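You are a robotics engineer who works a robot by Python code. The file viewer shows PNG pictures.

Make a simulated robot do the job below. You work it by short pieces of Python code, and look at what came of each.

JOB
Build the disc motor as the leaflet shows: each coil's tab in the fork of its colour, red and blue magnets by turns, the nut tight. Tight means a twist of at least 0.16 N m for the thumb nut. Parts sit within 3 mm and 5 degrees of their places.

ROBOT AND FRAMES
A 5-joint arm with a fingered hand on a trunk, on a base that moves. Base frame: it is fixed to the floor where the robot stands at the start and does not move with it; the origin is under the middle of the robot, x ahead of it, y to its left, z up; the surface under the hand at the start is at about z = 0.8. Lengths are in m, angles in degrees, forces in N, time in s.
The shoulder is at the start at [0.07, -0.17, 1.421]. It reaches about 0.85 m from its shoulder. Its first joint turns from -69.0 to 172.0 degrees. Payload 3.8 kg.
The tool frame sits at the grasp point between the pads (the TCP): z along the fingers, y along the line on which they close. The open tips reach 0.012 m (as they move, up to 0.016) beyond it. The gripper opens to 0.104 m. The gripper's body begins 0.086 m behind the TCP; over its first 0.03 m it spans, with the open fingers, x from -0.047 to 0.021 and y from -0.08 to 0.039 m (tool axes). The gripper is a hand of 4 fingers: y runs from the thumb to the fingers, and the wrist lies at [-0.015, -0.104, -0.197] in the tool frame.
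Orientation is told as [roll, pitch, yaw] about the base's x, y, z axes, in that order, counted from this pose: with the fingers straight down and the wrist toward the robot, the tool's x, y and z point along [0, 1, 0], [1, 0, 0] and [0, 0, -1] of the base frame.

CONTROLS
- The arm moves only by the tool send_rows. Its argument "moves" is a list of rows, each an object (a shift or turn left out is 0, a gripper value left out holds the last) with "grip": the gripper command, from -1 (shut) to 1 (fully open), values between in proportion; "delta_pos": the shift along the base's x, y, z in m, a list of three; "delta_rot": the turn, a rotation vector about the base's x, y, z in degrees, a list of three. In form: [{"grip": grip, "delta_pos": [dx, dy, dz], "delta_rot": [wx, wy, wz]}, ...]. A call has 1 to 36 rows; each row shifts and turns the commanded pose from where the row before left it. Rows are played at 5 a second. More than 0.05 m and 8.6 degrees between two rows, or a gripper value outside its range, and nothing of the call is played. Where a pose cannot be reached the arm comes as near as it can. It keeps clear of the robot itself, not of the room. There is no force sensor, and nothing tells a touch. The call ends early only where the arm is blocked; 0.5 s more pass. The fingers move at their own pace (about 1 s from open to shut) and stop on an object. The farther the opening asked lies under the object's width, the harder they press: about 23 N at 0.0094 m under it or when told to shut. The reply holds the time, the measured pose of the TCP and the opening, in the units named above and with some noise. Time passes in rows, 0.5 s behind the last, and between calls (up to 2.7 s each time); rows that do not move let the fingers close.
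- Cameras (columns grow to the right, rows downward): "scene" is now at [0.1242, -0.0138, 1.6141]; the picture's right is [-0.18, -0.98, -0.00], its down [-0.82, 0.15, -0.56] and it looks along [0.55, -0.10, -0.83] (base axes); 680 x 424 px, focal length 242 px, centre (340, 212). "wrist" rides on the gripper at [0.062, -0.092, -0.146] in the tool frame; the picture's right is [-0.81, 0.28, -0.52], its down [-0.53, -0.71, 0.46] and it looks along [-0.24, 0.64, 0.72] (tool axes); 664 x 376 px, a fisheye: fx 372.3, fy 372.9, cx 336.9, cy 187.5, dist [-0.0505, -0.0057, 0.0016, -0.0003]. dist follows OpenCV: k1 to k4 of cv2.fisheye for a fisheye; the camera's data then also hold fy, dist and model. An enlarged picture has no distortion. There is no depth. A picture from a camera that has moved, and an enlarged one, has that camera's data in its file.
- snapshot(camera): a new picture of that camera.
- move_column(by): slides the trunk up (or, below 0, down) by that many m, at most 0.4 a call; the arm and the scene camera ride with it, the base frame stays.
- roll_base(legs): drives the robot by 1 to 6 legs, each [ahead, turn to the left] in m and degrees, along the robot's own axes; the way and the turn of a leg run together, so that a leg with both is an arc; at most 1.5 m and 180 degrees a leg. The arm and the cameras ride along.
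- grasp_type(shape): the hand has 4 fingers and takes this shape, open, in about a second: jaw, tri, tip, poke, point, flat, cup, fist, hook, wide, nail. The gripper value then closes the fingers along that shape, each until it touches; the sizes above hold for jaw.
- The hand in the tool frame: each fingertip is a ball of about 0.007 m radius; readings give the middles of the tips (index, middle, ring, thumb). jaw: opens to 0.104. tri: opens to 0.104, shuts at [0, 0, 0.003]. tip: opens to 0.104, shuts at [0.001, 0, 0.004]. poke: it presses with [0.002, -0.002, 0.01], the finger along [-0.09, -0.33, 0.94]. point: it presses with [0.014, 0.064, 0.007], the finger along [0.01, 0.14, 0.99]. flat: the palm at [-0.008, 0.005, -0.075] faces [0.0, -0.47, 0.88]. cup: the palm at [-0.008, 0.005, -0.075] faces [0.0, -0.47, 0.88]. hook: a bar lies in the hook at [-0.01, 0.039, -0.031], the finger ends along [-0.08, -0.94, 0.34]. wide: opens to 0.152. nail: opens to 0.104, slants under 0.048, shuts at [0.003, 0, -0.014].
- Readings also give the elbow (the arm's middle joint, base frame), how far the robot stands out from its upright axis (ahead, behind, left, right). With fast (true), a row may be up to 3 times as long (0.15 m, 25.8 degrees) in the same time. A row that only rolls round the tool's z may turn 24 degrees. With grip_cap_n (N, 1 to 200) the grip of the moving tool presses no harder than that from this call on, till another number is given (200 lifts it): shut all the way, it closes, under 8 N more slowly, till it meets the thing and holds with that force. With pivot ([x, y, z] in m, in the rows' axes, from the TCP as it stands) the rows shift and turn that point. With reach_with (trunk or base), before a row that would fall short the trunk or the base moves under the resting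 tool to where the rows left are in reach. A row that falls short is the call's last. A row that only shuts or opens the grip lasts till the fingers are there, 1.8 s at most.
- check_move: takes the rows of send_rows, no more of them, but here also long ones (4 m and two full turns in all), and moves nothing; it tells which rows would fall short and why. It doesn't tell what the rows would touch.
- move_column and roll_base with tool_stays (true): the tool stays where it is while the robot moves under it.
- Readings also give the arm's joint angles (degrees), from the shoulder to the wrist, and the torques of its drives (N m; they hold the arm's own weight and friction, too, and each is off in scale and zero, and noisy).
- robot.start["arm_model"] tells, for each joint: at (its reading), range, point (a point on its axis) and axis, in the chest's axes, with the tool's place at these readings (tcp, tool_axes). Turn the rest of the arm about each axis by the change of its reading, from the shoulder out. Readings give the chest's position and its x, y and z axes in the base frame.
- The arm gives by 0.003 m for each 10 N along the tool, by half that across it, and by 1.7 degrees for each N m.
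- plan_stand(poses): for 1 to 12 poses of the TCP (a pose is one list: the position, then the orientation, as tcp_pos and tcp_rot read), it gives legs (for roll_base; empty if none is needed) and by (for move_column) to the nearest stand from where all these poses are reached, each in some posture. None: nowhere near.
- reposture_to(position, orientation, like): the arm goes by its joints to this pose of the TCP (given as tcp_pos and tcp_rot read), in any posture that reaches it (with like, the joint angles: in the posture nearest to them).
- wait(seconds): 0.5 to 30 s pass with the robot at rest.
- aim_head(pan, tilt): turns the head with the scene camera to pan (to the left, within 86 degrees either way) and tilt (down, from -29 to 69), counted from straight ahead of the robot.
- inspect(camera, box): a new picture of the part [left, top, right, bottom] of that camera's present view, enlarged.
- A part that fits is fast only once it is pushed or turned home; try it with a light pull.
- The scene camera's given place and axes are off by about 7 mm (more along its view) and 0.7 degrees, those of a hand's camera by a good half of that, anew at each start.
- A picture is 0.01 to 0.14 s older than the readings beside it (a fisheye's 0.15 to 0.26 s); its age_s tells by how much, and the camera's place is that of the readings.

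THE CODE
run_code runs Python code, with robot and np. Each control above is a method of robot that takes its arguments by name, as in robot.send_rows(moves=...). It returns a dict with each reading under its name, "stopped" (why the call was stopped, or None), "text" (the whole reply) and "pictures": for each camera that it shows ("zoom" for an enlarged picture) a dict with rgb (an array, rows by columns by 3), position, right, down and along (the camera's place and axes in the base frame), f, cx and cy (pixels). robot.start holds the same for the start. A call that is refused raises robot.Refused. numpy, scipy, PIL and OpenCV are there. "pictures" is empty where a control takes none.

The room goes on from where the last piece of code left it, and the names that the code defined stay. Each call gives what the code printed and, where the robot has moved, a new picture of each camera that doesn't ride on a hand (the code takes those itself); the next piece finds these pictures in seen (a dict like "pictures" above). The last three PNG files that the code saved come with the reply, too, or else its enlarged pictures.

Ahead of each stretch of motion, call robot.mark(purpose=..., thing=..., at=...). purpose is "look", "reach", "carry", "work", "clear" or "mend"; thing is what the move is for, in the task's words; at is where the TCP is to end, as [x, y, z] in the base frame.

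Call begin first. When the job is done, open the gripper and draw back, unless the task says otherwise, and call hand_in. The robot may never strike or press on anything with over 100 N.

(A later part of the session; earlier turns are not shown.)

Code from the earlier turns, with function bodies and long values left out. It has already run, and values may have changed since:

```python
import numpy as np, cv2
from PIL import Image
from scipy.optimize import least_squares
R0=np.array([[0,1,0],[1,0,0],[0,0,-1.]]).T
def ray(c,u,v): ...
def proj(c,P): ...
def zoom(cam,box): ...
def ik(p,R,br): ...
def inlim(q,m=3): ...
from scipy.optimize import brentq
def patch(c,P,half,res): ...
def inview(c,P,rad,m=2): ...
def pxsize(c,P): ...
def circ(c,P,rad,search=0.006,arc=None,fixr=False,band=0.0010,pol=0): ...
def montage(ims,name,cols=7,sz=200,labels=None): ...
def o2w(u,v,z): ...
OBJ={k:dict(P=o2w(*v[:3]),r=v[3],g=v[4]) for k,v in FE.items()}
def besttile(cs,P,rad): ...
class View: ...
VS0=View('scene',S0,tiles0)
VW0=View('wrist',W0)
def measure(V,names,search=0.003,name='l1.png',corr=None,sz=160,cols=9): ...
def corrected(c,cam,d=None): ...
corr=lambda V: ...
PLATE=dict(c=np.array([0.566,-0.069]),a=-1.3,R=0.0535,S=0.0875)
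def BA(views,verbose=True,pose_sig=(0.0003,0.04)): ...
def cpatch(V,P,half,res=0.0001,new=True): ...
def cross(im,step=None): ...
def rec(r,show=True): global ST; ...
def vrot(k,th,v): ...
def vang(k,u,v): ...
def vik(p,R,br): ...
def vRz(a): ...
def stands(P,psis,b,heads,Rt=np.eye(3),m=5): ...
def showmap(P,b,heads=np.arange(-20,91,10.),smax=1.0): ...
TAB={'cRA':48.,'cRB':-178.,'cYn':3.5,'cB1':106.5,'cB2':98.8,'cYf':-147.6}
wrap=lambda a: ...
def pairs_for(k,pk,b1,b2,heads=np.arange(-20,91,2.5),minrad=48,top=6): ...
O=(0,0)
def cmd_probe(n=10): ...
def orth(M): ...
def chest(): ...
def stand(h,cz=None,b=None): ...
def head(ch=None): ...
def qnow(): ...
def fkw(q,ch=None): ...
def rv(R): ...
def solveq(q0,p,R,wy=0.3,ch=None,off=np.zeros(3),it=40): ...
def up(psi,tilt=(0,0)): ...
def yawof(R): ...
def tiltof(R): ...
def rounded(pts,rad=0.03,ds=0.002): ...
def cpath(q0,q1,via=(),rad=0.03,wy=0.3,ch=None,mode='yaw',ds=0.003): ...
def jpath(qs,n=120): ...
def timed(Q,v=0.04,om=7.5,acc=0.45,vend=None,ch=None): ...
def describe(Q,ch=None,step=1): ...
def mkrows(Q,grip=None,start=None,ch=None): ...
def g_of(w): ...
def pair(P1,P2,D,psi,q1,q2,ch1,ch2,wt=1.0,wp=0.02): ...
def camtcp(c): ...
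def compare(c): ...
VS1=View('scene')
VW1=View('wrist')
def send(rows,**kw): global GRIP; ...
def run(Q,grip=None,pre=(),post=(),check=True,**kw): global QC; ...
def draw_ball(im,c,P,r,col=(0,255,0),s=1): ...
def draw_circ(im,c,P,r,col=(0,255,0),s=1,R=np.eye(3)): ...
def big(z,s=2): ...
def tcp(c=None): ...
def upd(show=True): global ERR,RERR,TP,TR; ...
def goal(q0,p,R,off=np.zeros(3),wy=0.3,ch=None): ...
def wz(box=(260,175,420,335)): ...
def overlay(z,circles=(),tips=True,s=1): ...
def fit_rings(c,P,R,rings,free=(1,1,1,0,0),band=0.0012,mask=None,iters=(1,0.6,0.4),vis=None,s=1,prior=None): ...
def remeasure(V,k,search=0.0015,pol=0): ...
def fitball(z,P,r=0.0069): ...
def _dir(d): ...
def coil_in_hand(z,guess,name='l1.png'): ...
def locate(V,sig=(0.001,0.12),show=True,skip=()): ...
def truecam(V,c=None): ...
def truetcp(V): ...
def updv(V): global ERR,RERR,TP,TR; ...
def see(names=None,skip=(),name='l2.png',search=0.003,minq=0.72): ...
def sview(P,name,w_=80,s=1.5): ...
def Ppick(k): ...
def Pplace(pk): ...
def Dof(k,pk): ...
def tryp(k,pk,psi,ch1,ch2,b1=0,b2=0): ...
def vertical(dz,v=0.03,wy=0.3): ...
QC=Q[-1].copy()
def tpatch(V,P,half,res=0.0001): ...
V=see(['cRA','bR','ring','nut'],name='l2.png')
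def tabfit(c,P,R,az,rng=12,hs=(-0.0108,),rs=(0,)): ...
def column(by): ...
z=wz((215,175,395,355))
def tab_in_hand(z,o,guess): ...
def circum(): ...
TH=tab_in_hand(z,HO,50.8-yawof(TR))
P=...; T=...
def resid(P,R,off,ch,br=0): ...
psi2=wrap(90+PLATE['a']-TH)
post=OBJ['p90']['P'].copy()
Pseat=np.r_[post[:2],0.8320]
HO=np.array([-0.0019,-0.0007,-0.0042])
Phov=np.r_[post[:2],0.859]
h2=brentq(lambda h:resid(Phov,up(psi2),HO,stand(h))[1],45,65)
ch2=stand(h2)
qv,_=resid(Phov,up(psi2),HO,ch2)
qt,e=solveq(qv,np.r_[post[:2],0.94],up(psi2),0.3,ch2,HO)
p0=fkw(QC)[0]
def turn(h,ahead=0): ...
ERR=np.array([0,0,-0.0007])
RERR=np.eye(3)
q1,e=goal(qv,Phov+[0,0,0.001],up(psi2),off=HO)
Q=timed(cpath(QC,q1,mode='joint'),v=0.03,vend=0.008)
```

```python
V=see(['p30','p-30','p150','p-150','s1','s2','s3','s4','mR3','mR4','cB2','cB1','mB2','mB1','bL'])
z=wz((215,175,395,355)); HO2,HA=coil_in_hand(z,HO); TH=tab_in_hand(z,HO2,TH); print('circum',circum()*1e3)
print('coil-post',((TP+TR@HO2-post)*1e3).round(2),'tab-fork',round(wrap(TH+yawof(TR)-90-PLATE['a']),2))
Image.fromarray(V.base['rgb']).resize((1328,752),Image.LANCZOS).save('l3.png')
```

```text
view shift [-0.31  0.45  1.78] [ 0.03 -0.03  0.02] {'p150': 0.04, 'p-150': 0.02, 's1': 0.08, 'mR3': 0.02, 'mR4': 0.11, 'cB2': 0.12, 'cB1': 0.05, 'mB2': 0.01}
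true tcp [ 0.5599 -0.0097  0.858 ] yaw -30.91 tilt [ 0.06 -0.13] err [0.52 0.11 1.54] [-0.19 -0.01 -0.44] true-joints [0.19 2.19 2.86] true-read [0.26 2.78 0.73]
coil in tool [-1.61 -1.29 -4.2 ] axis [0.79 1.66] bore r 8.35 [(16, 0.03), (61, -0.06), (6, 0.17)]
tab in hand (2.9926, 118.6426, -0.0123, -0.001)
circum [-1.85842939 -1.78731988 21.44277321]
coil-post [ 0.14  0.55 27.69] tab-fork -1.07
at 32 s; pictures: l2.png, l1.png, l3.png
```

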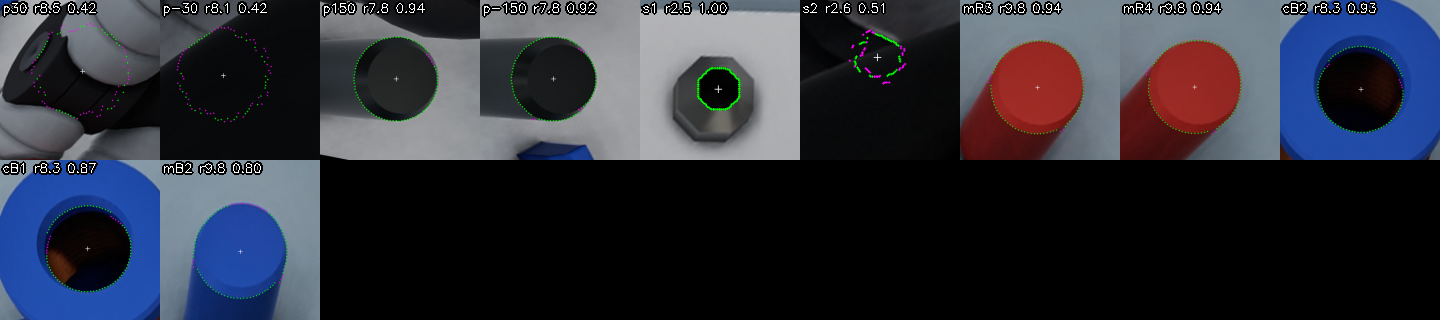

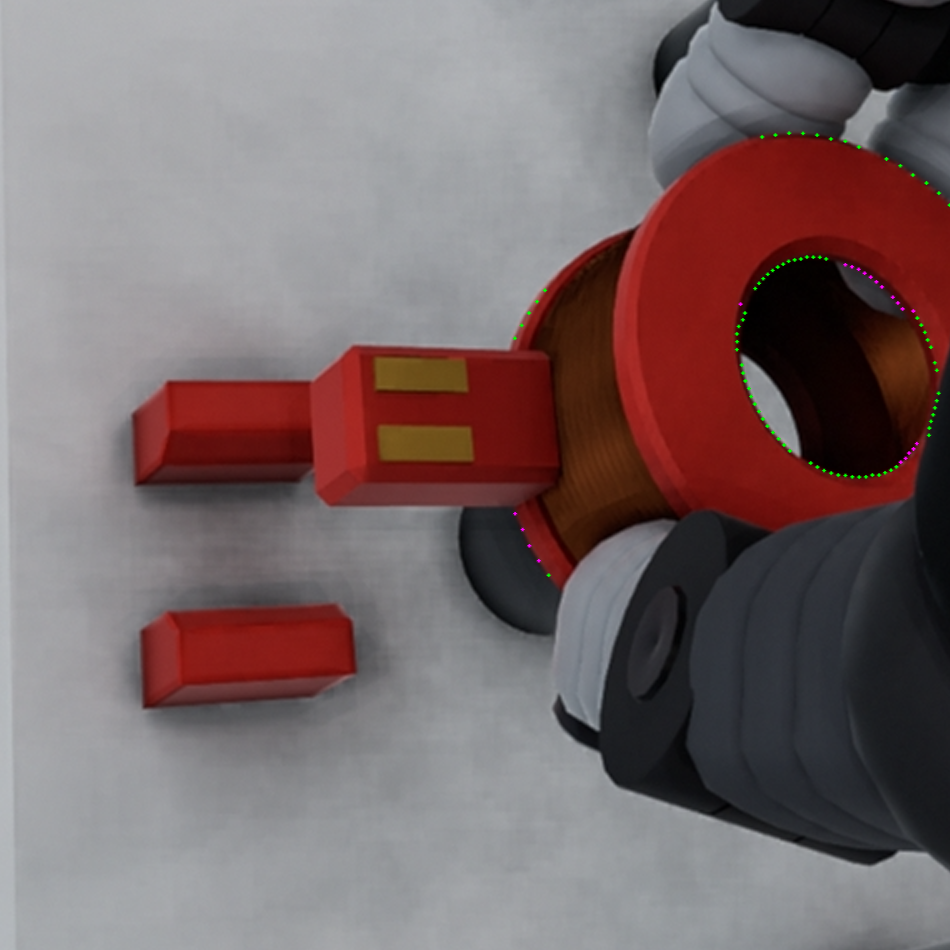

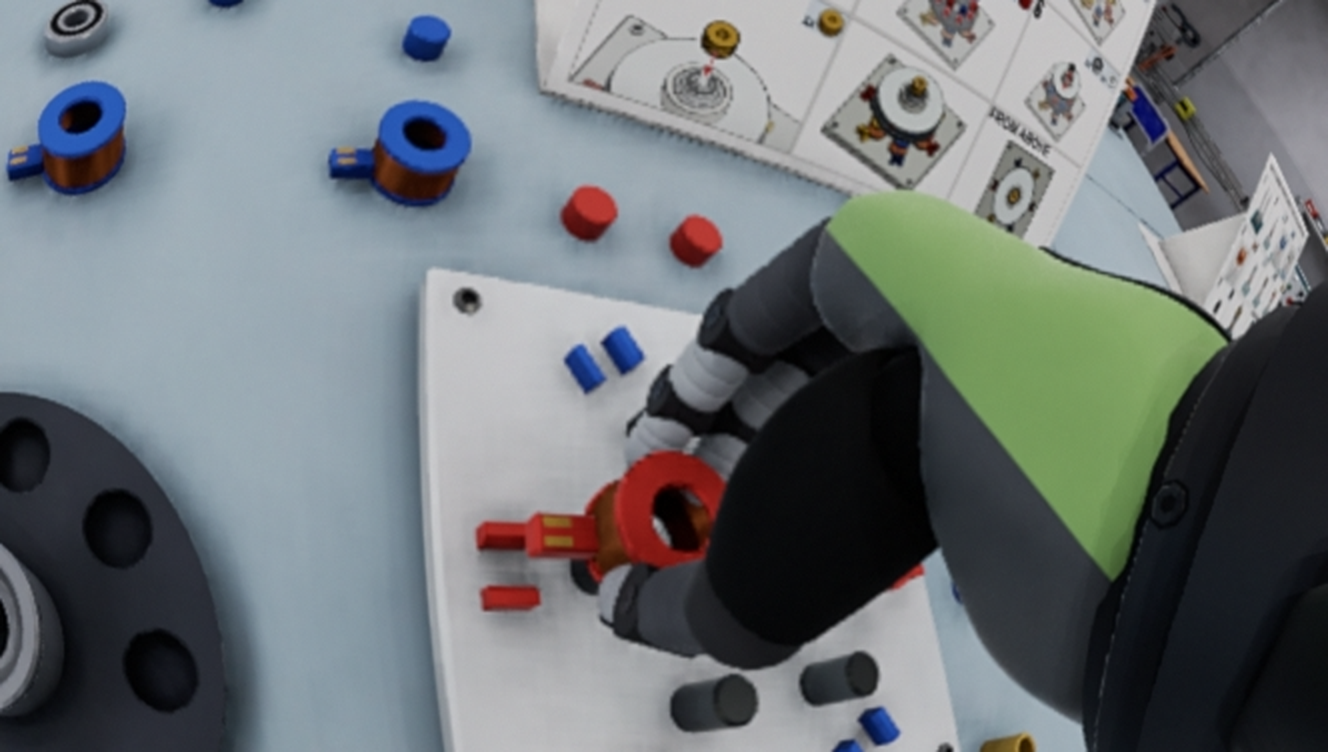

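```python
def toolray(c,u,v):
    p,R=camtcp(c); o,d=ray(corrected(c,'wrist'),u,v); return R.T@(o-p),R.T@d
for nme,uv in dict(knuckle_top=(417,110),knuckle_low=(406,140),green_top=(450,96),pip=(357,160),dip=(330,197),palm_low=(420,172),thumb_ip=(312,303),thumb_mcp=(365,315)).items():
    o,d=toolray(V.base,*uv); print(nme,[( (o+d*(x-o[0])/d[0])*1e3).round(0).tolist() for x in (0.012,0.02)])
print('shaft top in tool',(TR.T@(OBJ['top']['P']-TP)*1e3).round(1))
z=sview(TP+[0.03,-0.03,0.05],'l1.png',110,2)
c=corrected(z,'scene'); im=big(z)
for P,r_ in ((OBJ['top']['P'],0.004),(OBJ['top']['P']-[0,0,0.015],0.006)): draw_circ(im,c,P,r_,s=2)
for zt in (-0.05,-0.07):
    B=np.array([[-0.047,0.041,zt],[0.021,0.041,zt],[0.021,0.015,zt],[-0.047,0.015,zt]])@TR.T+TP; cv2.polylines(im,[np.round(proj(c,B)*2).astype(np.int32)],True,(255,0,0) if zt>-0.06 else (255,255,0),1)
Image.fromarray(im).save('l1.png')
```

```text
knuckle_top [[12.0, 48.0, -64.0], [20.0, 26.0, -77.0]]
knuckle_low [[12.0, 30.0, -60.0], [20.0, 10.0, -74.0]]
green_top [[12.0, 35.0, -87.0], [20.0, 15.0, -96.0]]
pip [[12.0, 52.0, -13.0], [20.0, 30.0, -35.0]]
dip [[12.0, 37.0, 7.0], [20.0, 17.0, -18.0]]
palm_low [[12.0, 0.0, -74.0], [20.0, -15.0, -86.0]]
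thumb_ip [[12.0, -36.0, -21.0], [20.0, -45.0, -41.0]]
thumb_mcp [[12.0, -50.0, -62.0], [20.0, -56.0, -76.0]]
shaft top in tool [-47.4  24.6 -39.2]
at 32 s; pictures: l1.png
```

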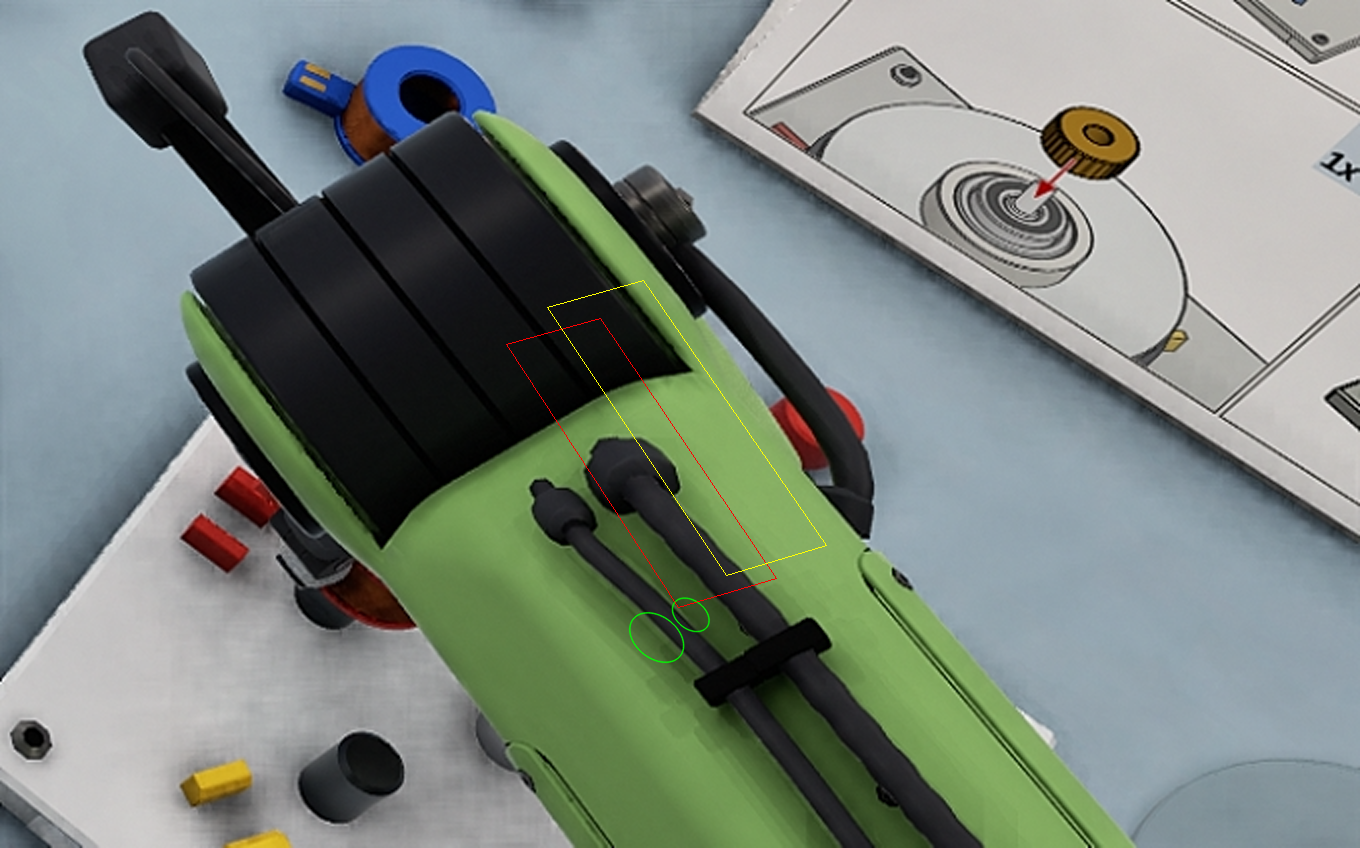

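```python
HO=HO2; tq=np.array(ST['joint torques'])
column(0.8315-(TP+TR@HO)[2]); print('dtorque',(np.array(ST['joint torques'])-tq).round(2))
V=see(['p30','p150','p-150','s1','s3','mR3','mR4','cB2','cB1','mB2'])
z=wz((215,175,395,355)); Image.fromarray(big(z,1.5)).save('l1.png'); TH2=tab_in_hand(z,HO,TH)
print('coil-post',((TP+TR@HO-post)*1e3).round(2),'tab-fork',round(wrap(TH2+yawof(TR)-90-PLATE['a']),2),ST['fingertips'])
```

```text
t 32.7 stop None tcp [0.5597, -0.01, 0.8284] [0.1, -0.1, -30.7] w 0.0233 q [-17.1, 38.8, 0.0, 105.3, 0.0, -88.2, 96.1] chest [-0.001, -0.001, 1.3366] base [-0.0016, -0.0009, 53.7]
q-qc [ 0.1   0.16  0.19 -0.39  0.27]
dtorque [-2.41 -3.2   0.06 -1.58  0.    0.1  -0.08]
view shift [-0.02  0.93  0.88] [ 0.08 -0.06 -0.04] {'p150': 0.02, 'p-150': 0.05, 's1': 0.09, 'mR3': 0.04, 'mR4': 0.02, 'cB2': 0.1, 'cB1': 0.04}
true tcp [ 0.56   -0.0089  0.8292] yaw -30.75 tilt [-0.07  0.25] err [1.71 1.55 1.14] [ 0.08 -0.27 -0.26] true-joints [ 0.74  1.51 -0.85] true-read [0.3  1.06 0.83]
tab in hand (3.0006, 120.1426, -0.0123, -0.0015)
coil-post [ 0.26  1.31 -1.12] tab-fork 0.59 [[0.0092, 0.0168, 0.003], [-0.0079, 0.0195, 0.0029], [-0.0249, -0.0037, -0.0659], [0.0002, -0.0231, 0.0025]]
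at 33 s; pictures: scene, l2.png, l1.png
```

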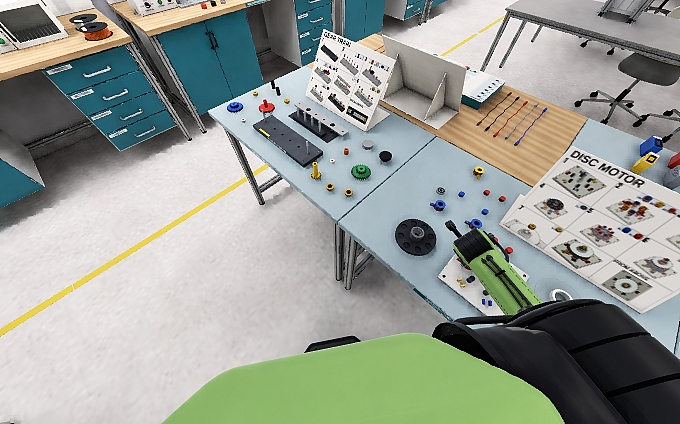

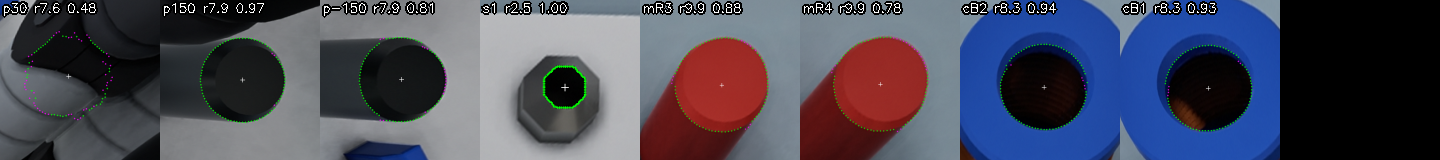

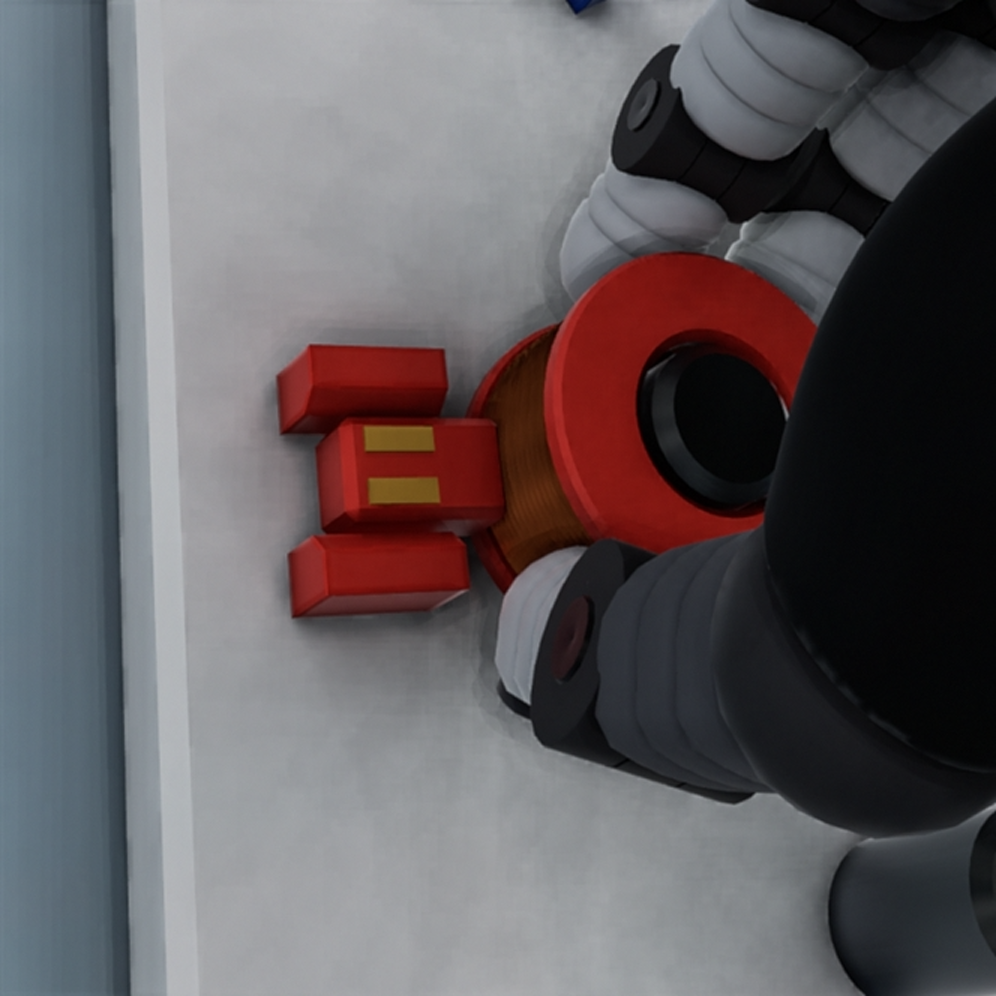

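```python
TAB.update(cYn=4.1,cB1=107.8,cB2=101.5,cYf=-146.1)
def pairs2(k,pk,b1,b2,rng,H1,H2,top=4,m=6):
    D=Dof(k,pk); p2=np.arange(rng[0],rng[1]+1,2.); A=stands(Ppick(k),p2-D,b1,np.array(H1,float),m=m); B=stands(Pplace(pk)+[0,0,0.027],p2,b2,np.array(H2,float),m=m); C=[]
    for a in A:
        for x in B:
            if abs(a[0]+D-x[0])<0.1: C.append(((abs(a[1]-x[1])>0.1)*0.5+abs(a[1]-x[1])/60+abs(a[2]-x[2])/0.25+2*a[5]+3*x[5]+0.5*(a[3]+x[3]),a,x))
    C.sort(key=lambda c:c[0]); print(k,pk,round(D,1),len(C)); seen=[]
    for c,a,x in C:
        if any(abs(a[0]-s[0])<7 and abs(a[1]-s[1])<6 for s in seen): continue
        seen.append(a); print('  %.2f pick psi%.0f h%.1f cz%.3f br%d %s s%.2f | place psi%.0f h%.1f cz%.3f br%d %s s%.2f'%(c,a[0],a[1],a[2],a[3],a[4].round().astype(int),a[5],wrap(x[0]),x[1],x[2],x[3],x[4].round().astype(int),x[5]))
        if len(seen)>=top: break
h0=head(); HH=np.arange(-10,80,2.5)
pairs2('cYn','p-30',O,O,(-110,-76),[h0],[h0]); pairs2('cB1','p30',O,O,(-72,-50),[h0],[h0])
for d in (0.17,0.2,0.23):
    b=d*np.array([np.cos(np.radians(h0)),np.sin(np.radians(h0))]); print('base',b.round(3),np.hypot(*(b-[0.427,0.34])).round(3))
    pairs2('cYf','p150',b,b,(-130,-70),HH,HH,3); pairs2('cB2','p-150',b,b,(108,130),HH,HH,3)
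```

```text
cYn p-30 -35.3 0
cB1 p30 -79.0 4
  0.74 pick psi13 h53.5 cz1.422 br0 [ 27  23  34 -31  35] s0.11 | place psi-66 h53.5 cz1.419 br0 [  0  33  76 -93 114] s0.17
base [0.101 0.137] 0.384
cYf p150 -65.1 233
  2.02 pick psi-11 h42.5 cz1.202 br0 [ 54  33  28 -54  31] s0.26 | place psi-76 h42.5 cz1.392 br0 [ -30   32  113 -104  130] s0.25
  2.64 pick psi-19 h47.5 cz1.196 br0 [ 49  38  34 -60  42] s0.25 | place psi-84 h42.5 cz1.422 br0 [ -26   29  105 -103  134] s0.22
  2.84 pick psi-27 h52.5 cz1.201 br0 [ 46  43  34 -63  52] s0.31 | place psi-92 h40.0 cz1.425 br0 [ -21   27  102 -107  136] s0.21
cB2 p-150 107.3 141
  2.11 pick psi1 h10.0 cz1.156 br0 [ 25   6 104 -92   9] s0.19 | place psi108 h10.0 cz1.216 br1 [-58 130 106  35  43] s0.33
  2.32 pick psi15 h-5.0 cz1.180 br0 [ 30 -12  89 -83 -17] s0.15 | place psi122 h7.5 cz1.189 br1 [-57 140 103  44  36] s0.26
  2.62 pick psi9 h2.5 cz1.042 br0 [  40   -4  103 -107   -5] s0.19 | place psi116 h5.0 cz1.144 br1 [-49 141 107  46  43] s0.26
base [0.119 0.161] 0.356
cYf p150 -65.1 339
  1.77 pick psi-13 h40.0 cz1.232 br0 [ 48  31  33 -54  35] s0.19 | place psi-78 h40.0 cz1.392 br0 [ -32   33  114 -103  131] s0.25
  1.95 pick psi-21 h45.0 cz1.225 br0 [ 43  36  39 -61  46] s0.20 | place psi-86 h45.0 cz1.478 br0 [-29  27  94 -92 139] s0.18
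  2.39 pick psi-5 h32.5 cz1.210 br0 [ 56  23  28 -51  22] s0.18 | place psi-70 h37.5 cz1.345 br0 [ -34   37  125 -107  124] s0.30
cB2 p-150 107.3 79
  2.21 pick psi9 h-2.5 cz1.168 br0 [ 26  -7  98 -88 -10] s0.17 | place psi116 h2.5 cz1.169 br1 [-53 140 105  45  39] s0.26
  2.51 pick psi13 h-10.0 cz1.260 br0 [ 24 -14  80 -70 -21] s0.14 | place psi120 h5.0 cz1.207 br1 [-60 139 103  43  34] s0.26
  2.54 pick psi3 h5.0 cz1.439 br0 [ 20   1  51 -35   2] s0.10 | place psi110 h5.0 cz1.203 br1 [-57 134 105  39  40] s0.30
base [0.137 0.185] 0.329
cYf p150 -65.1 422
  1.57 pick psi-13 h37.5 cz1.272 br0 [ 45  29  33 -49  35] s0.17 | place psi-78 h37.5 cz1.387 br0 [ -36   34  117 -102  131] s0.26
  1.73 pick psi-21 h42.5 cz1.263 br0 [ 39  34  40 -57  46] s0.17 | place psi-86 h42.5 cz1.467 br0 [-32  28  98 -92 138] s0.19
  2.24 pick psi-7 h30.0 cz1.228 br0 [ 50  22  36 -54  24] s0.13 | place psi-72 h35.0 cz1.348 br0 [ -37   38  125 -105  126] s0.30
cB2 p-150 107.3 39
  2.27 pick psi9 h-7.5 cz1.180 br0 [ 25 -10  97 -86 -15] s0.17 | place psi116 h0.0 cz1.190 br1 [-57 140 104  44  35] s0.25
  3.53 pick psi3 h50.0 cz1.327 br0 [-52  70 101 -39 109] s0.21 | place psi110 h2.5 cz1.218 br1 [-60 134 104  39  37] s0.29
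at 33 s; pictures: none, as the robot has not moved
```

```python
def Phover(pk): return np.r_[OBJ[pk]['P'][:2],0.8325+0.027-0.003]
def tryp(k,pk,psi,ch1,ch2,b1=0,b2=0,wp=0.02):
    try: return pair(Ppick(k),Phover(pk),Dof(k,pk),psi,b1,b2,ch1,ch2,wp=wp)
    except Exception as ex: return None
for h in (h0,50,47):
  for cz in (1.42,1.44,1.46,1.475,1.485):
    r=tryp('cYn','p-30',-50,stand(h,cz),stand(h,cz),wp=0.1)
    if r: print(round(h,1),cz,round(r[0],1),round(r[0]+Dof('cYn','p-30'),1),r[1].round(1),r[2][0].round(),r[2][1].round())
```

```text
53.5 1.42 -58.3 -93.6 [-8.8 -0.8] [-40.  43.  82. -69. 132.] [  10.   33.   57. -103.  130.]
53.5 1.44 -60.4 -95.7 [-7.6 -0.8] [-36.  40.  77. -67. 130.] [ 13.  32.  49. -98. 131.]
53.5 1.46 -61.5 -96.8 [-6.1 -0.7] [-32.  38.  71. -63. 129.] [ 15.  31.  42. -92. 132.]
53.5 1.475 -61.4 -96.7 [-4.6 -0.5] [-30.  37.  66. -59. 127.] [ 17.  31.  37. -87. 132.]
53.5 1.485 -60.8 -96.1 [-3.4 -0.4] [-29.  36.  63. -56. 126.] [ 18.  30.  34. -84. 132.]
50 1.42 -45.7 -81.0 [-2.5 -0. ] [-43.  46.  85. -56. 124.] [  4.  33.  69. -97. 121.]
50 1.44 -46.2 -81.5 [-1.2  0. ] [-39.  43.  79. -53. 121.] [  5.  32.  64. -93. 122.]
50 1.46 -45.7 -81.0 [0.4 0.1] [-36.  41.  73. -48. 117.] [  6.  31.  60. -88. 121.]
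50 1.475 -43.9 -79.2 [1.7 0.2] [-34.  39.  69. -44. 114.] [  7.  30.  56. -83. 120.]
50 1.485 -41.4 -76.7 [2.8 0.4] [-32.  39.  65. -39. 111.] [  6.  30.  55. -80. 119.]
47 1.42 -29.8 -65.1 [1.9 0.4] [-45.  49.  84. -42. 112.] [ -0.  33.  77. -89. 109.]
47 1.44 -24.3 -59.6 [3.4 0.5] [-42.  46.  78. -34. 104.] [ -1.  32.  75. -82. 105.]
47 1.46 -3.9 -39.2 [3.9 1. ] [-39.  44.  67. -14.  84.] [ -7.  33.  75. -67.  91.]
47 1.475 -28.8 -64.1 [ 6.8 10.7] [-36.  42.  63. -17. 107.] [ -4.  31.  71. -69. 116.]
47 1.485 -41.5 -76.8 [ 8.5 13.3] [-33.  40.  62. -22. 117.] [ -1.  29.  66. -71. 127.]
at 33 s; pictures: none, as the robot has not moved
```

```python
robot.mark(purpose='clear',thing='second red coil',at=(TP+[0,0,0.118]).tolist())
send([{'grip':g_of(0.047)}])
column(1.455-chest()[0][2])
k='cYn'; pk='p-30'
robot.mark(purpose='reach',thing='near yellow coil',at=Ppick(k).tolist())
rec(robot.grasp_type(shape='tip')); GRIP=1; print(ST['fingertips'])
turn(49.8)
ch=chest(); a,tl,(qa,qb)=tryp(k,pk,-47,ch,ch,wp=0.1); print(a,tl,qa.round(),qb.round())
qh,e=solveq(qa,Ppick(k)+[0,0,0.04],up(a,tl)); print(e.round(1))
p0=fkw(QC)[0]; pe=fkw(qh)[0]
Q=timed(cpath(QC,qh,via=[pe+[0.005,0.03,0.07]],rad=0.06,mode='joint'),vend=0.015); describe(Q,step=2)
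run(Q,g_of(0.056)); print(ST['fingertips'])
```

```text
t 34.4 stop None tcp [0.5561, -0.0126, 0.8295] [0.0, 0.0, -31.4] w 0.046 q [-17.6, 38.8, 0.0, 105.5, 0.0, -88.5, 96.7] chest [-0.0029, 0.0003, 1.3359] base [-0.0016, -0.001, 53.7]
t 36.3 stop None tcp [0.5603, -0.0121, 0.9433] [0.0, 0.2, -30.9] w 0.0481 q [-17.2, 38.6, 0.0, 104.8, 0.0, -87.8, 96.1] chest [0.0008, 0.0, 1.4546] base [-0.0016, -0.0009, 53.7]
q-qc [-0.   -0.04 -0.31  0.01  0.27]
t 37.2 stop None tcp [0.5596, -0.0112, 0.9435] [0.0, 0.1, -30.9] w 0.0912 q [-17.2, 38.7, 0.0, 104.9, 0.0, -87.9, 96.1] chest [0.0005, 0.0, 1.4546] base [-0.0016, -0.0009, 53.7]
[[0.0017, 0.0573, 0.0026], [-0.0091, -0.0034, -0.0428], [-0.0253, -0.0071, -0.0553], [-0.0004, -0.0581, 0.0021]]
t 38.6 stop None tcp [0.5577, -0.0465, 0.9446] [-0.1, 0.2, -34.7] w 0.0911 q [-17.2, 38.7, 0.0, 105.1, 0.0, -88.0, 96.1] chest [0.0005, 0.0011, 1.4541] base [-0.0, 0.0038, 49.7]
heading 49.75 q-qc [-0.    0.06 -0.01 -0.19  0.27]
-46.18054442849134 [-0.11015843  0.00855687] [-37.  42.  75. -50. 118.] [  6.  31.  61. -90. 122.]
[ 0.  -0.   0.   1.1  0.5 -4.2]
0 [ 0.558 -0.045  0.945] yaw -34.2 [ 0.1 -0. ] [-17.  39. 105. -88.  96.]
2 [ 0.55  -0.079  0.942] yaw -35.8 [-1.9  0.1] [-23.  42. 107. -86. 102.]
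4 [ 0.534 -0.152  0.935] yaw -32.8 [-4.3  1.1] [-40.  52. 108. -74. 116.]
6 [ 0.518 -0.224  0.923] yaw -33.4 [-3.   1.5] [-55.  60. 104. -61. 131.]
8 [ 0.509 -0.266  0.884] yaw -39.1 [-1.9  0.9] [-51.  53.  94. -55. 128.]
10 [ 0.507 -0.278  0.859] yaw -41.7 [-1.3  0.6] [-46.  49.  87. -53. 125.]
11 [ 0.507 -0.279  0.856] yaw -42.0 [-1.2  0.6] [-46.  48.  86. -52. 124.]
t 42.3 stop None tcp [0.5062, -0.2821, 0.8554] [0.6, -1.3, -42.4] w 0.055 q [-45.9, 48.1, 0.0, 85.9, 0.0, -52.4, 124.4] chest [0.0002, 0.0001, 1.4542] base [-0.0001, 0.0038, 49.8]
q-qc [-0.05 -0.01 -0.17 -0.16  0.34]
[[0.0002, 0.0349, 0.004], [-0.0093, -0.0029, -0.0468], [-0.0254, -0.0071, -0.0549], [0.0005, -0.0367, 0.0035]]
at 42 s; pictures: scene
```

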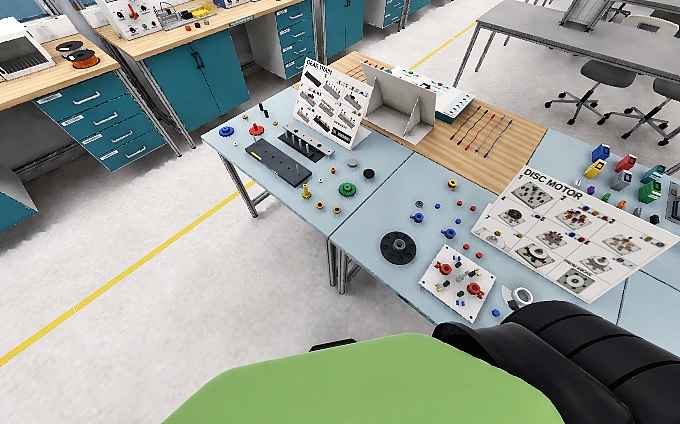

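```python
V=see(['cYn','ring','mB3','bR','s2','s4','mR4'])
z=zoom('wrist',[215,150,425,360]); im=z['rgb'].copy(); c=truecam(V,z)
for f in ST['fingertips']: draw_ball(im,c,TP+TR@np.array(f),0.007,(255,255,0))
Image.fromarray(im).resize((1000,1000),Image.LANCZOS).save('l1.png')
P=OBJ['cYn']['P']; print(tabfit(c,P,np.eye(3),4,hs=(-0.0123,),rs=(-0.0005,)))
```

```text
view shift [-0.59 -0.88  0.37] [-0.02  0.07  0.05] {'cYn': 0.06, 'ring': 0.05, 'mB3': 0.05, 'bR': 0.04, 's2': 0.02}
true tcp [ 0.5068 -0.2804  0.8562] yaw -42.36 tilt [-1.35  0.66] err [-0.27 -1.2   0.17] [-0.09 -0.13 -0.38] true-joints [-0.04  1.1   0.17] true-read [0.57 1.65 0.77]
(1.9733, 4.5, -0.0123, -0.0005)
at 42 s; pictures: l2.png, l1.png
```

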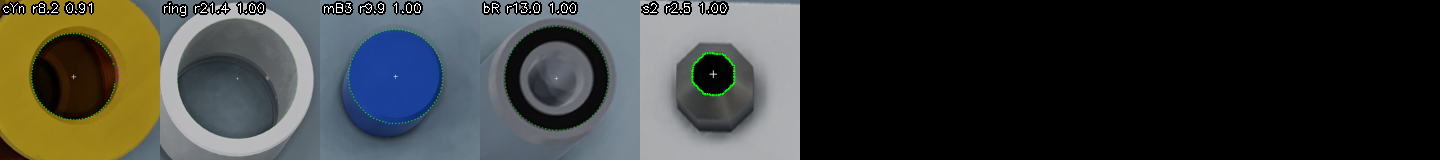

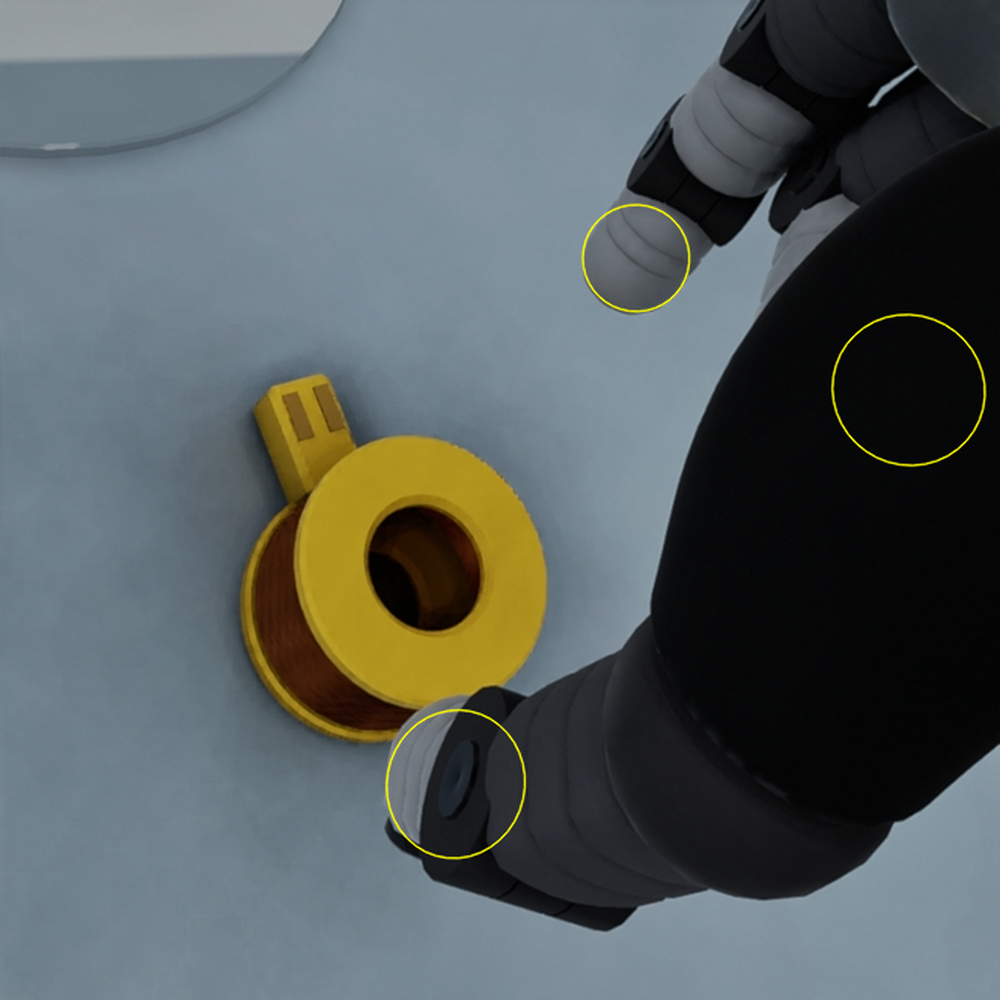

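```python
Pg=Ppick(k)+[0,0,0.0005]
q1,e=goal(qa,Pg,up(a,tl),off=[0.0003,-0.0008,0]); print(e.round(2))
run(timed(cpath(QC,q1,mode='joint'),v=0.02,vend=0.006))
V=see(['cYn','ring','mB3','bR','s2','s4','mR4']); print('coil in tool before',(TR.T@(OBJ[k]['P']-TP)*1e3).round(2))
send([{'grip':-1}]); print(ST['fingertips'])
V=see(['ring','mB3','bR','s2','s4','mR4'],name=None)
z=wz((235,160,415,340)); HO,HA=coil_in_hand(z,TR.T@(OBJ[k]['P']-TP)); TH=tab_in_hand(z,HO,TAB[k]-yawof(TR)); print(TH+yawof(TR))
```

```text
[ 0.   -0.    0.    0.07  0.02 -0.18]
t 44.0 stop None tcp [0.5088, -0.28, 0.8168] [-0.1, -0.1, -45.9] w 0.055 q [-37.0, 41.8, 0.0, 75.4, 0.0, -49.8, 118.2] chest [0.0003, 0.0001, 1.4542] base [-0.0001, 0.0038, 49.8]
q-qc [-0.09  0.08  0.11 -0.24  0.29]
view shift [ 0.65 -0.56  0.46] [-0.01 -0.1  -0.12] {'cYn': 0.05, 'ring': 0.06, 'mB3': 0.08, 'bR': 0.02, 's2': 0.05}
true tcp [ 0.5077 -0.2796  0.818 ] yaw -46.07 tilt [-0.2   0.02] err [-0.03 -0.85  1.57] [-0.12 -0.15 -0.46] true-joints [-0.12 -0.01  0.87] true-read [-1.08  0.44  1.16]
coil in tool before [-0.17 -0.72 -1.16]
t 45.7 stop None tcp [0.5091, -0.2804, 0.8167] [0.0, -0.2, -46.0] w 0.0307 q [-37.0, 41.8, 0.0, 75.3, 0.0, -49.8, 118.2] chest [0.0004, -0.0, 1.4542] base [-0.0001, 0.0038, 49.8]
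[[0.0002, 0.0202, 0.0039], [-0.0093, -0.0026, -0.0492], [-0.0245, -0.0072, -0.0575], [-0.0008, -0.0228, 0.0022]]
view shift [ 0.23 -0.03 -0.24] [ 0.05 -0.    0.02] {'ring': 0.05, 'mB3': 0.05, 'bR': 0.04, 's2': 0.04}
true tcp [ 0.5076 -0.2792  0.817 ] yaw -45.95 tilt [-0.12 -0.01] err [-0.2  -0.42  0.6 ] [-0.08 -0.07 -0.34] true-joints [-0.18  1.25  0.  ] true-read [-1.47  1.21  0.26]
coil in tool [-0.39 -0.76 -2.16] axis [-0.5   3.05] bore r 8.18 [(1, 0.21), (89, -0.02), (22, -0.01)]
tab in hand (1.9463, 50.0495, -0.0123, -0.001)
4.0999745602167295
at 46 s; pictures: scene, l2.png, l1.png
```

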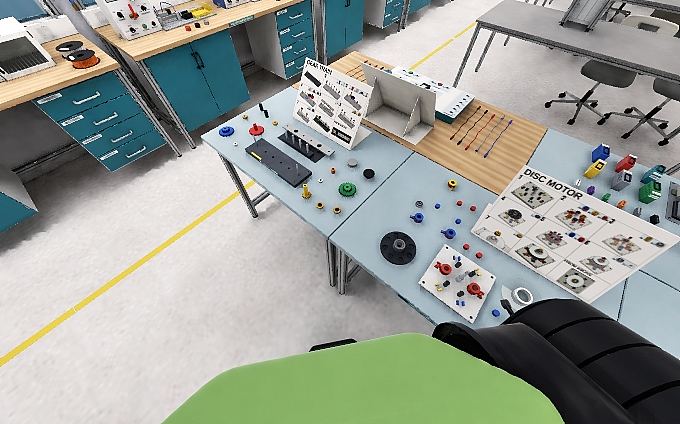

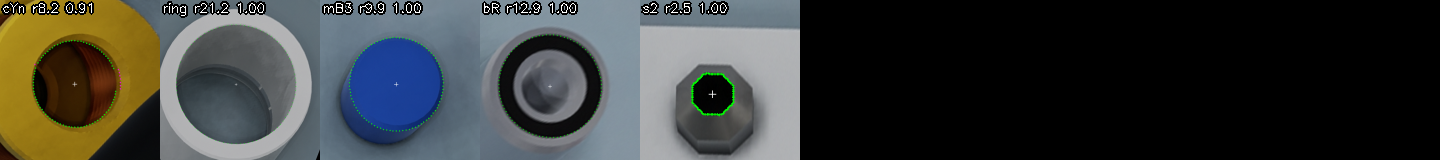

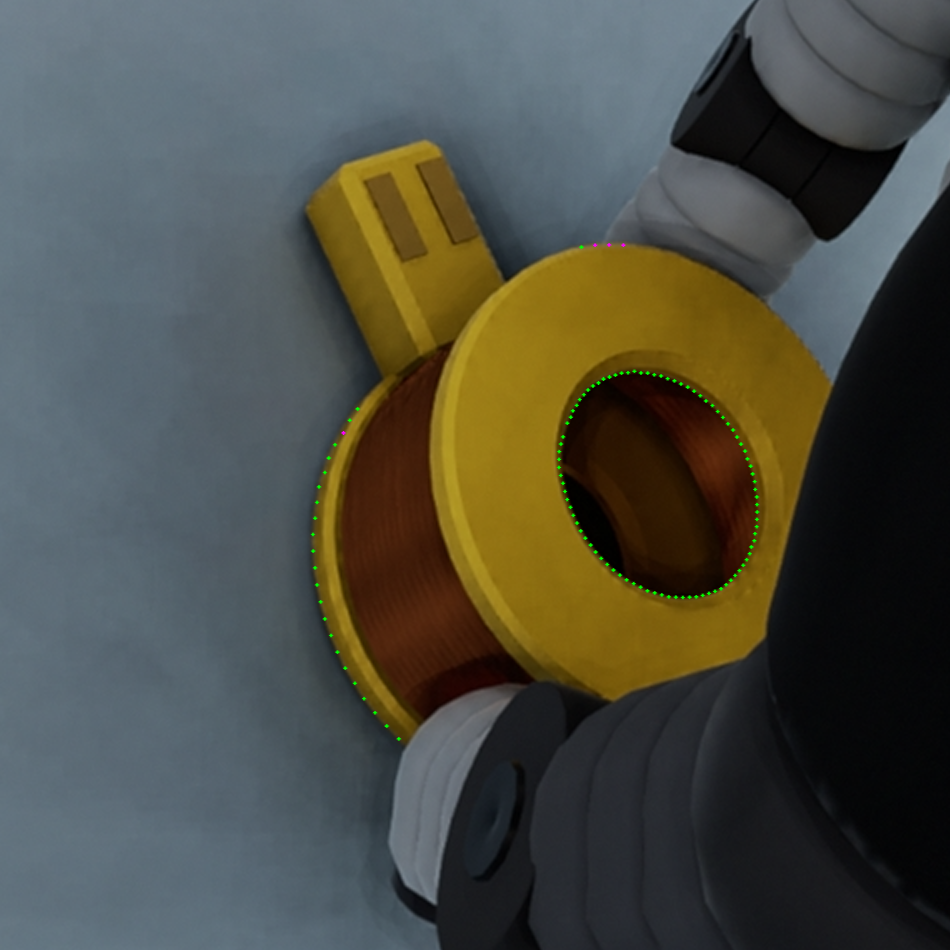

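```python
def carry_coil(pk,qguess,lift=0.065,mode='joint',via=None,br=0):
    global ERR,RERR,post,psi2
    post=OBJ[pk]['P'].copy(); psi2=wrap(float(pk[1:])+PLATE['a']-TH)
    ERR=np.array([0,0,-0.0005]); RERR=np.eye(3)
    q1,e=goal(qguess,np.r_[post[:2],0.8600],up(psi2,GT),off=HO); print('psi2',round(psi2,1),'rest',e.round(2))
    p0=fkw(QC)[0]; pe=fkw(q1)[0]; d=(p0-pe)*[1,1,0]; d/=np.linalg.norm(d)
    Q=timed(cpath(QC,q1,via=via if via is not None else [p0+[0,0,lift],pe+0.012*d+[0,0,0.028]],rad=0.03,mode=mode),vend=0.008); describe(Q,step=3); return Q
def check_hover(names,box=(225,165,405,345)):
    global V,HO,HA,TH,z
    V=see(names); z=wz(box); HO,HA=coil_in_hand(z,HO); 
    TH=tab_in_hand(z,HO,TH)
    print('coil-post',((TP+TR@HO-post)*1e3).round(2),'tab-fork',round(wrap(TH+yawof(TR)-float(pk[1:])-PLATE['a']),2),'tips',ST['fingertips'][0],ST['fingertips'][3])
    Image.fromarray(V.base['rgb']).resize((1328,752),Image.LANCZOS).save('l3.png')
GT=tiltof(TR); Q=carry_coil(pk,qb)
robot.mark(purpose='carry',thing='near yellow coil',at=np.r_[post[:2],0.83].tolist()); run(Q)
```

```text
psi2 -81.2 rest [-0.   -0.    0.    0.06 -0.03 -0.1 ]
0 [ 0.508 -0.279  0.816] yaw -45.6 [-0.  0.] [-37.  42.  75. -50. 118.]
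3 [ 0.517 -0.261  0.881] yaw -42.4 [-3.1  1.6] [-47.  51.  92. -58. 128.]
6 [ 0.563 -0.167  0.884] yaw -63.1 [-5.6  2.8] [-20.  40.  87. -85. 122.]
9 [ 0.595 -0.105  0.88 ] yaw -76.7 [-2.3  0.9] [ -1.  34.  72. -93. 121.]
12 [ 0.601 -0.091  0.86 ] yaw -80.8 [-0.3  0.1] [  5.  31.  63. -90. 121.]
13 [ 0.602 -0.091  0.858] yaw -81.1 [-0.2  0. ] [  6.  31.  62. -90. 121.]
t 48.8 stop None tcp [0.6023, -0.0914, 0.8584] [0.0, -0.3, -81.3] w 0.0291 q [5.5, 31.3, 0.0, 62.0, 0.0, -90.2, 121.6] chest [0.0001, -0.0, 1.4542] base [-0.0001, 0.0038, 49.8]
q-qc [-0.22  0.06  0.32 -0.26  0.18]
at 49 s; pictures: scene
```

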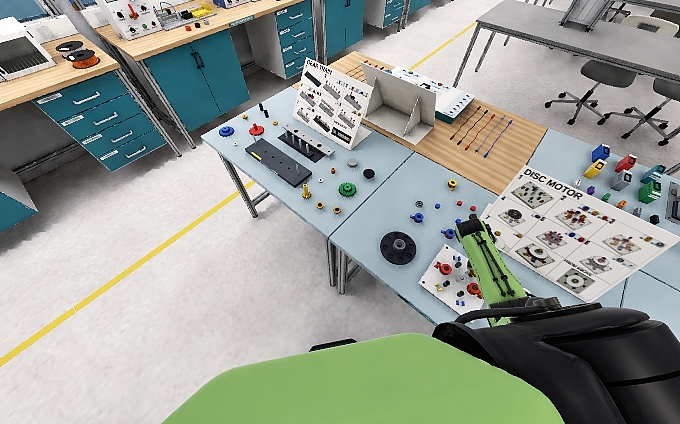

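```python
check_hover(['p30','s1','s2','s4','mR3','mR4','ring','mB3','bR','p-150'])
```

```text
view shift [ 0.65  1.42 -0.6 ] [ 0.03 -0.02 -0.  ] {'s2': 0.04, 's4': 0.07, 'mR3': 0.05, 'mR4': 0.06, 'ring': 0.16, 'bR': 0.04}
true tcp [ 0.6028 -0.0908  0.859 ] yaw -81.24 tilt [-0.35  0.14] err [ 1.23 -0.13  0.58] [-0.15 -0.15 -0.1 ] true-joints [ 1.98  0.92 -0.02] true-read [0.46 0.63 0.62]
coil in tool [-0.25  0.16 -2.16] axis [-0.98  3.44] bore r 8.29 [(3, 0.23), (79, -0.02), (23, 0.0)]
tab in hand (1.6403, 50.2995, -0.0123, -0.001)
coil-post [ 1.3  -0.97 26.63] tab-fork 0.25 tips [0.0014, 0.0204, 0.0043] [-0.0001, -0.0222, 0.0029]
at 49 s; pictures: l2.png, l1.png, l3.png
```

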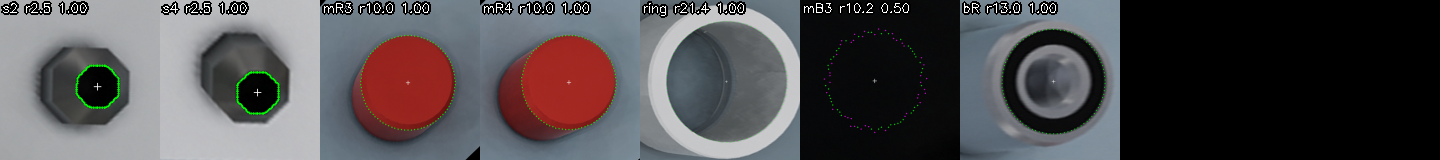

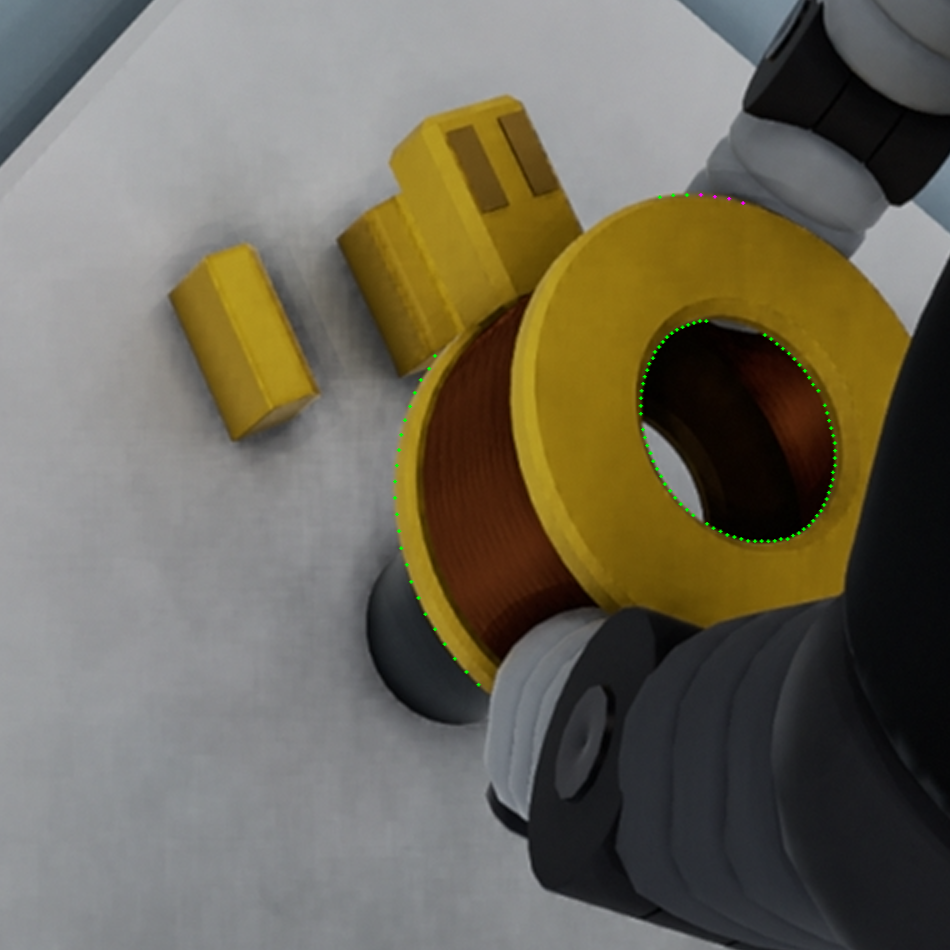

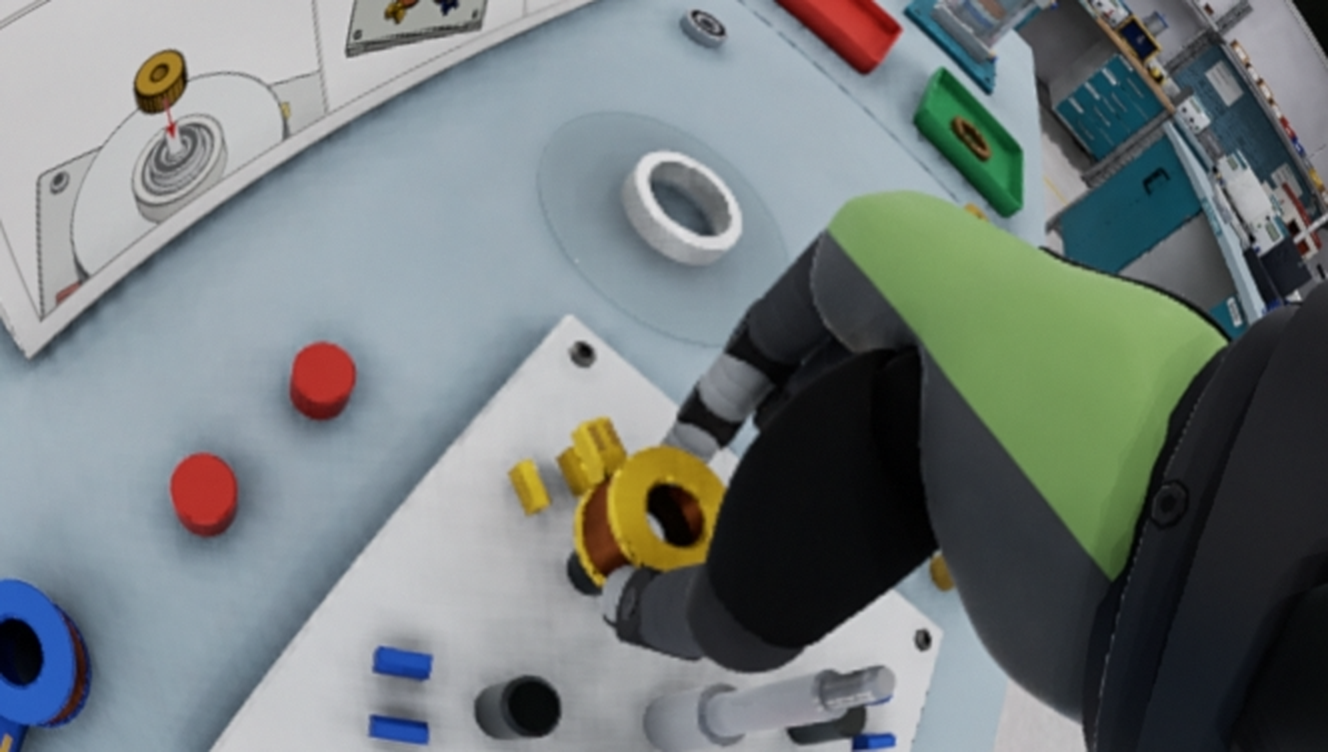

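```python
def seat(names,zt=0.8320,box=(225,165,405,345)):
    global V,z
    tq=np.array(ST['joint torques']); column(zt-(TP+TR@HO)[2]); print('dtorque',(np.array(ST['joint torques'])-tq).round(2))
    V=see(names,name=None); z=wz(box); Image.fromarray(big(z,1.5)).save('l1.png'); t=tab_in_hand(z,HO,TH)
    print('coil-post',((TP+TR@HO-post)*1e3).round(2),'tab-fork',round(wrap(t+yawof(TR)-float(pk[1:])-PLATE['a']),2),'tips',ST['fingertips'][0],ST['fingertips'][3])
seat(['s2','s4','mR3','mR4','ring','bR'])
```

```text
t 49.8 stop None tcp [0.6016, -0.0924, 0.8312] [0.1, -0.4, -81.1] w 0.0287 q [5.5, 31.4, 0.0, 62.3, 0.0, -90.4, 121.6] chest [-0.0001, -0.0001, 1.4252] base [-0.0001, 0.0038, 49.8]
q-qc [-0.22  0.16  0.62 -0.46  0.18]
dtorque [ 0.79  0.39 -0.08 -0.9   0.01  0.03  0.03]
view shift [ 1.26  0.78 -0.58] [ 0.01 -0.02 -0.03] {'s2': 0.11, 'mR3': 0.02, 'mR4': 0.06, 'ring': 0.08}
true tcp [ 0.6023 -0.0901  0.8303] yaw -81.21 tilt [-0.48  0.31] err [0.89 0.78 0.7 ] [-0.23 -0.33 -0.06] true-joints [ 0.59  1.37 -1.55] true-read [ 0.72  2.3  -0.93]
tab in hand (1.7843, 49.7995, -0.0123, -0.0015)
coil-post [ 0.86 -0.3  -2.12] tab-fork -0.21 tips [0.001, 0.0194, 0.0035] [0.0001, -0.0231, 0.0027]
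at 50 s; pictures: scene, l1.png
```

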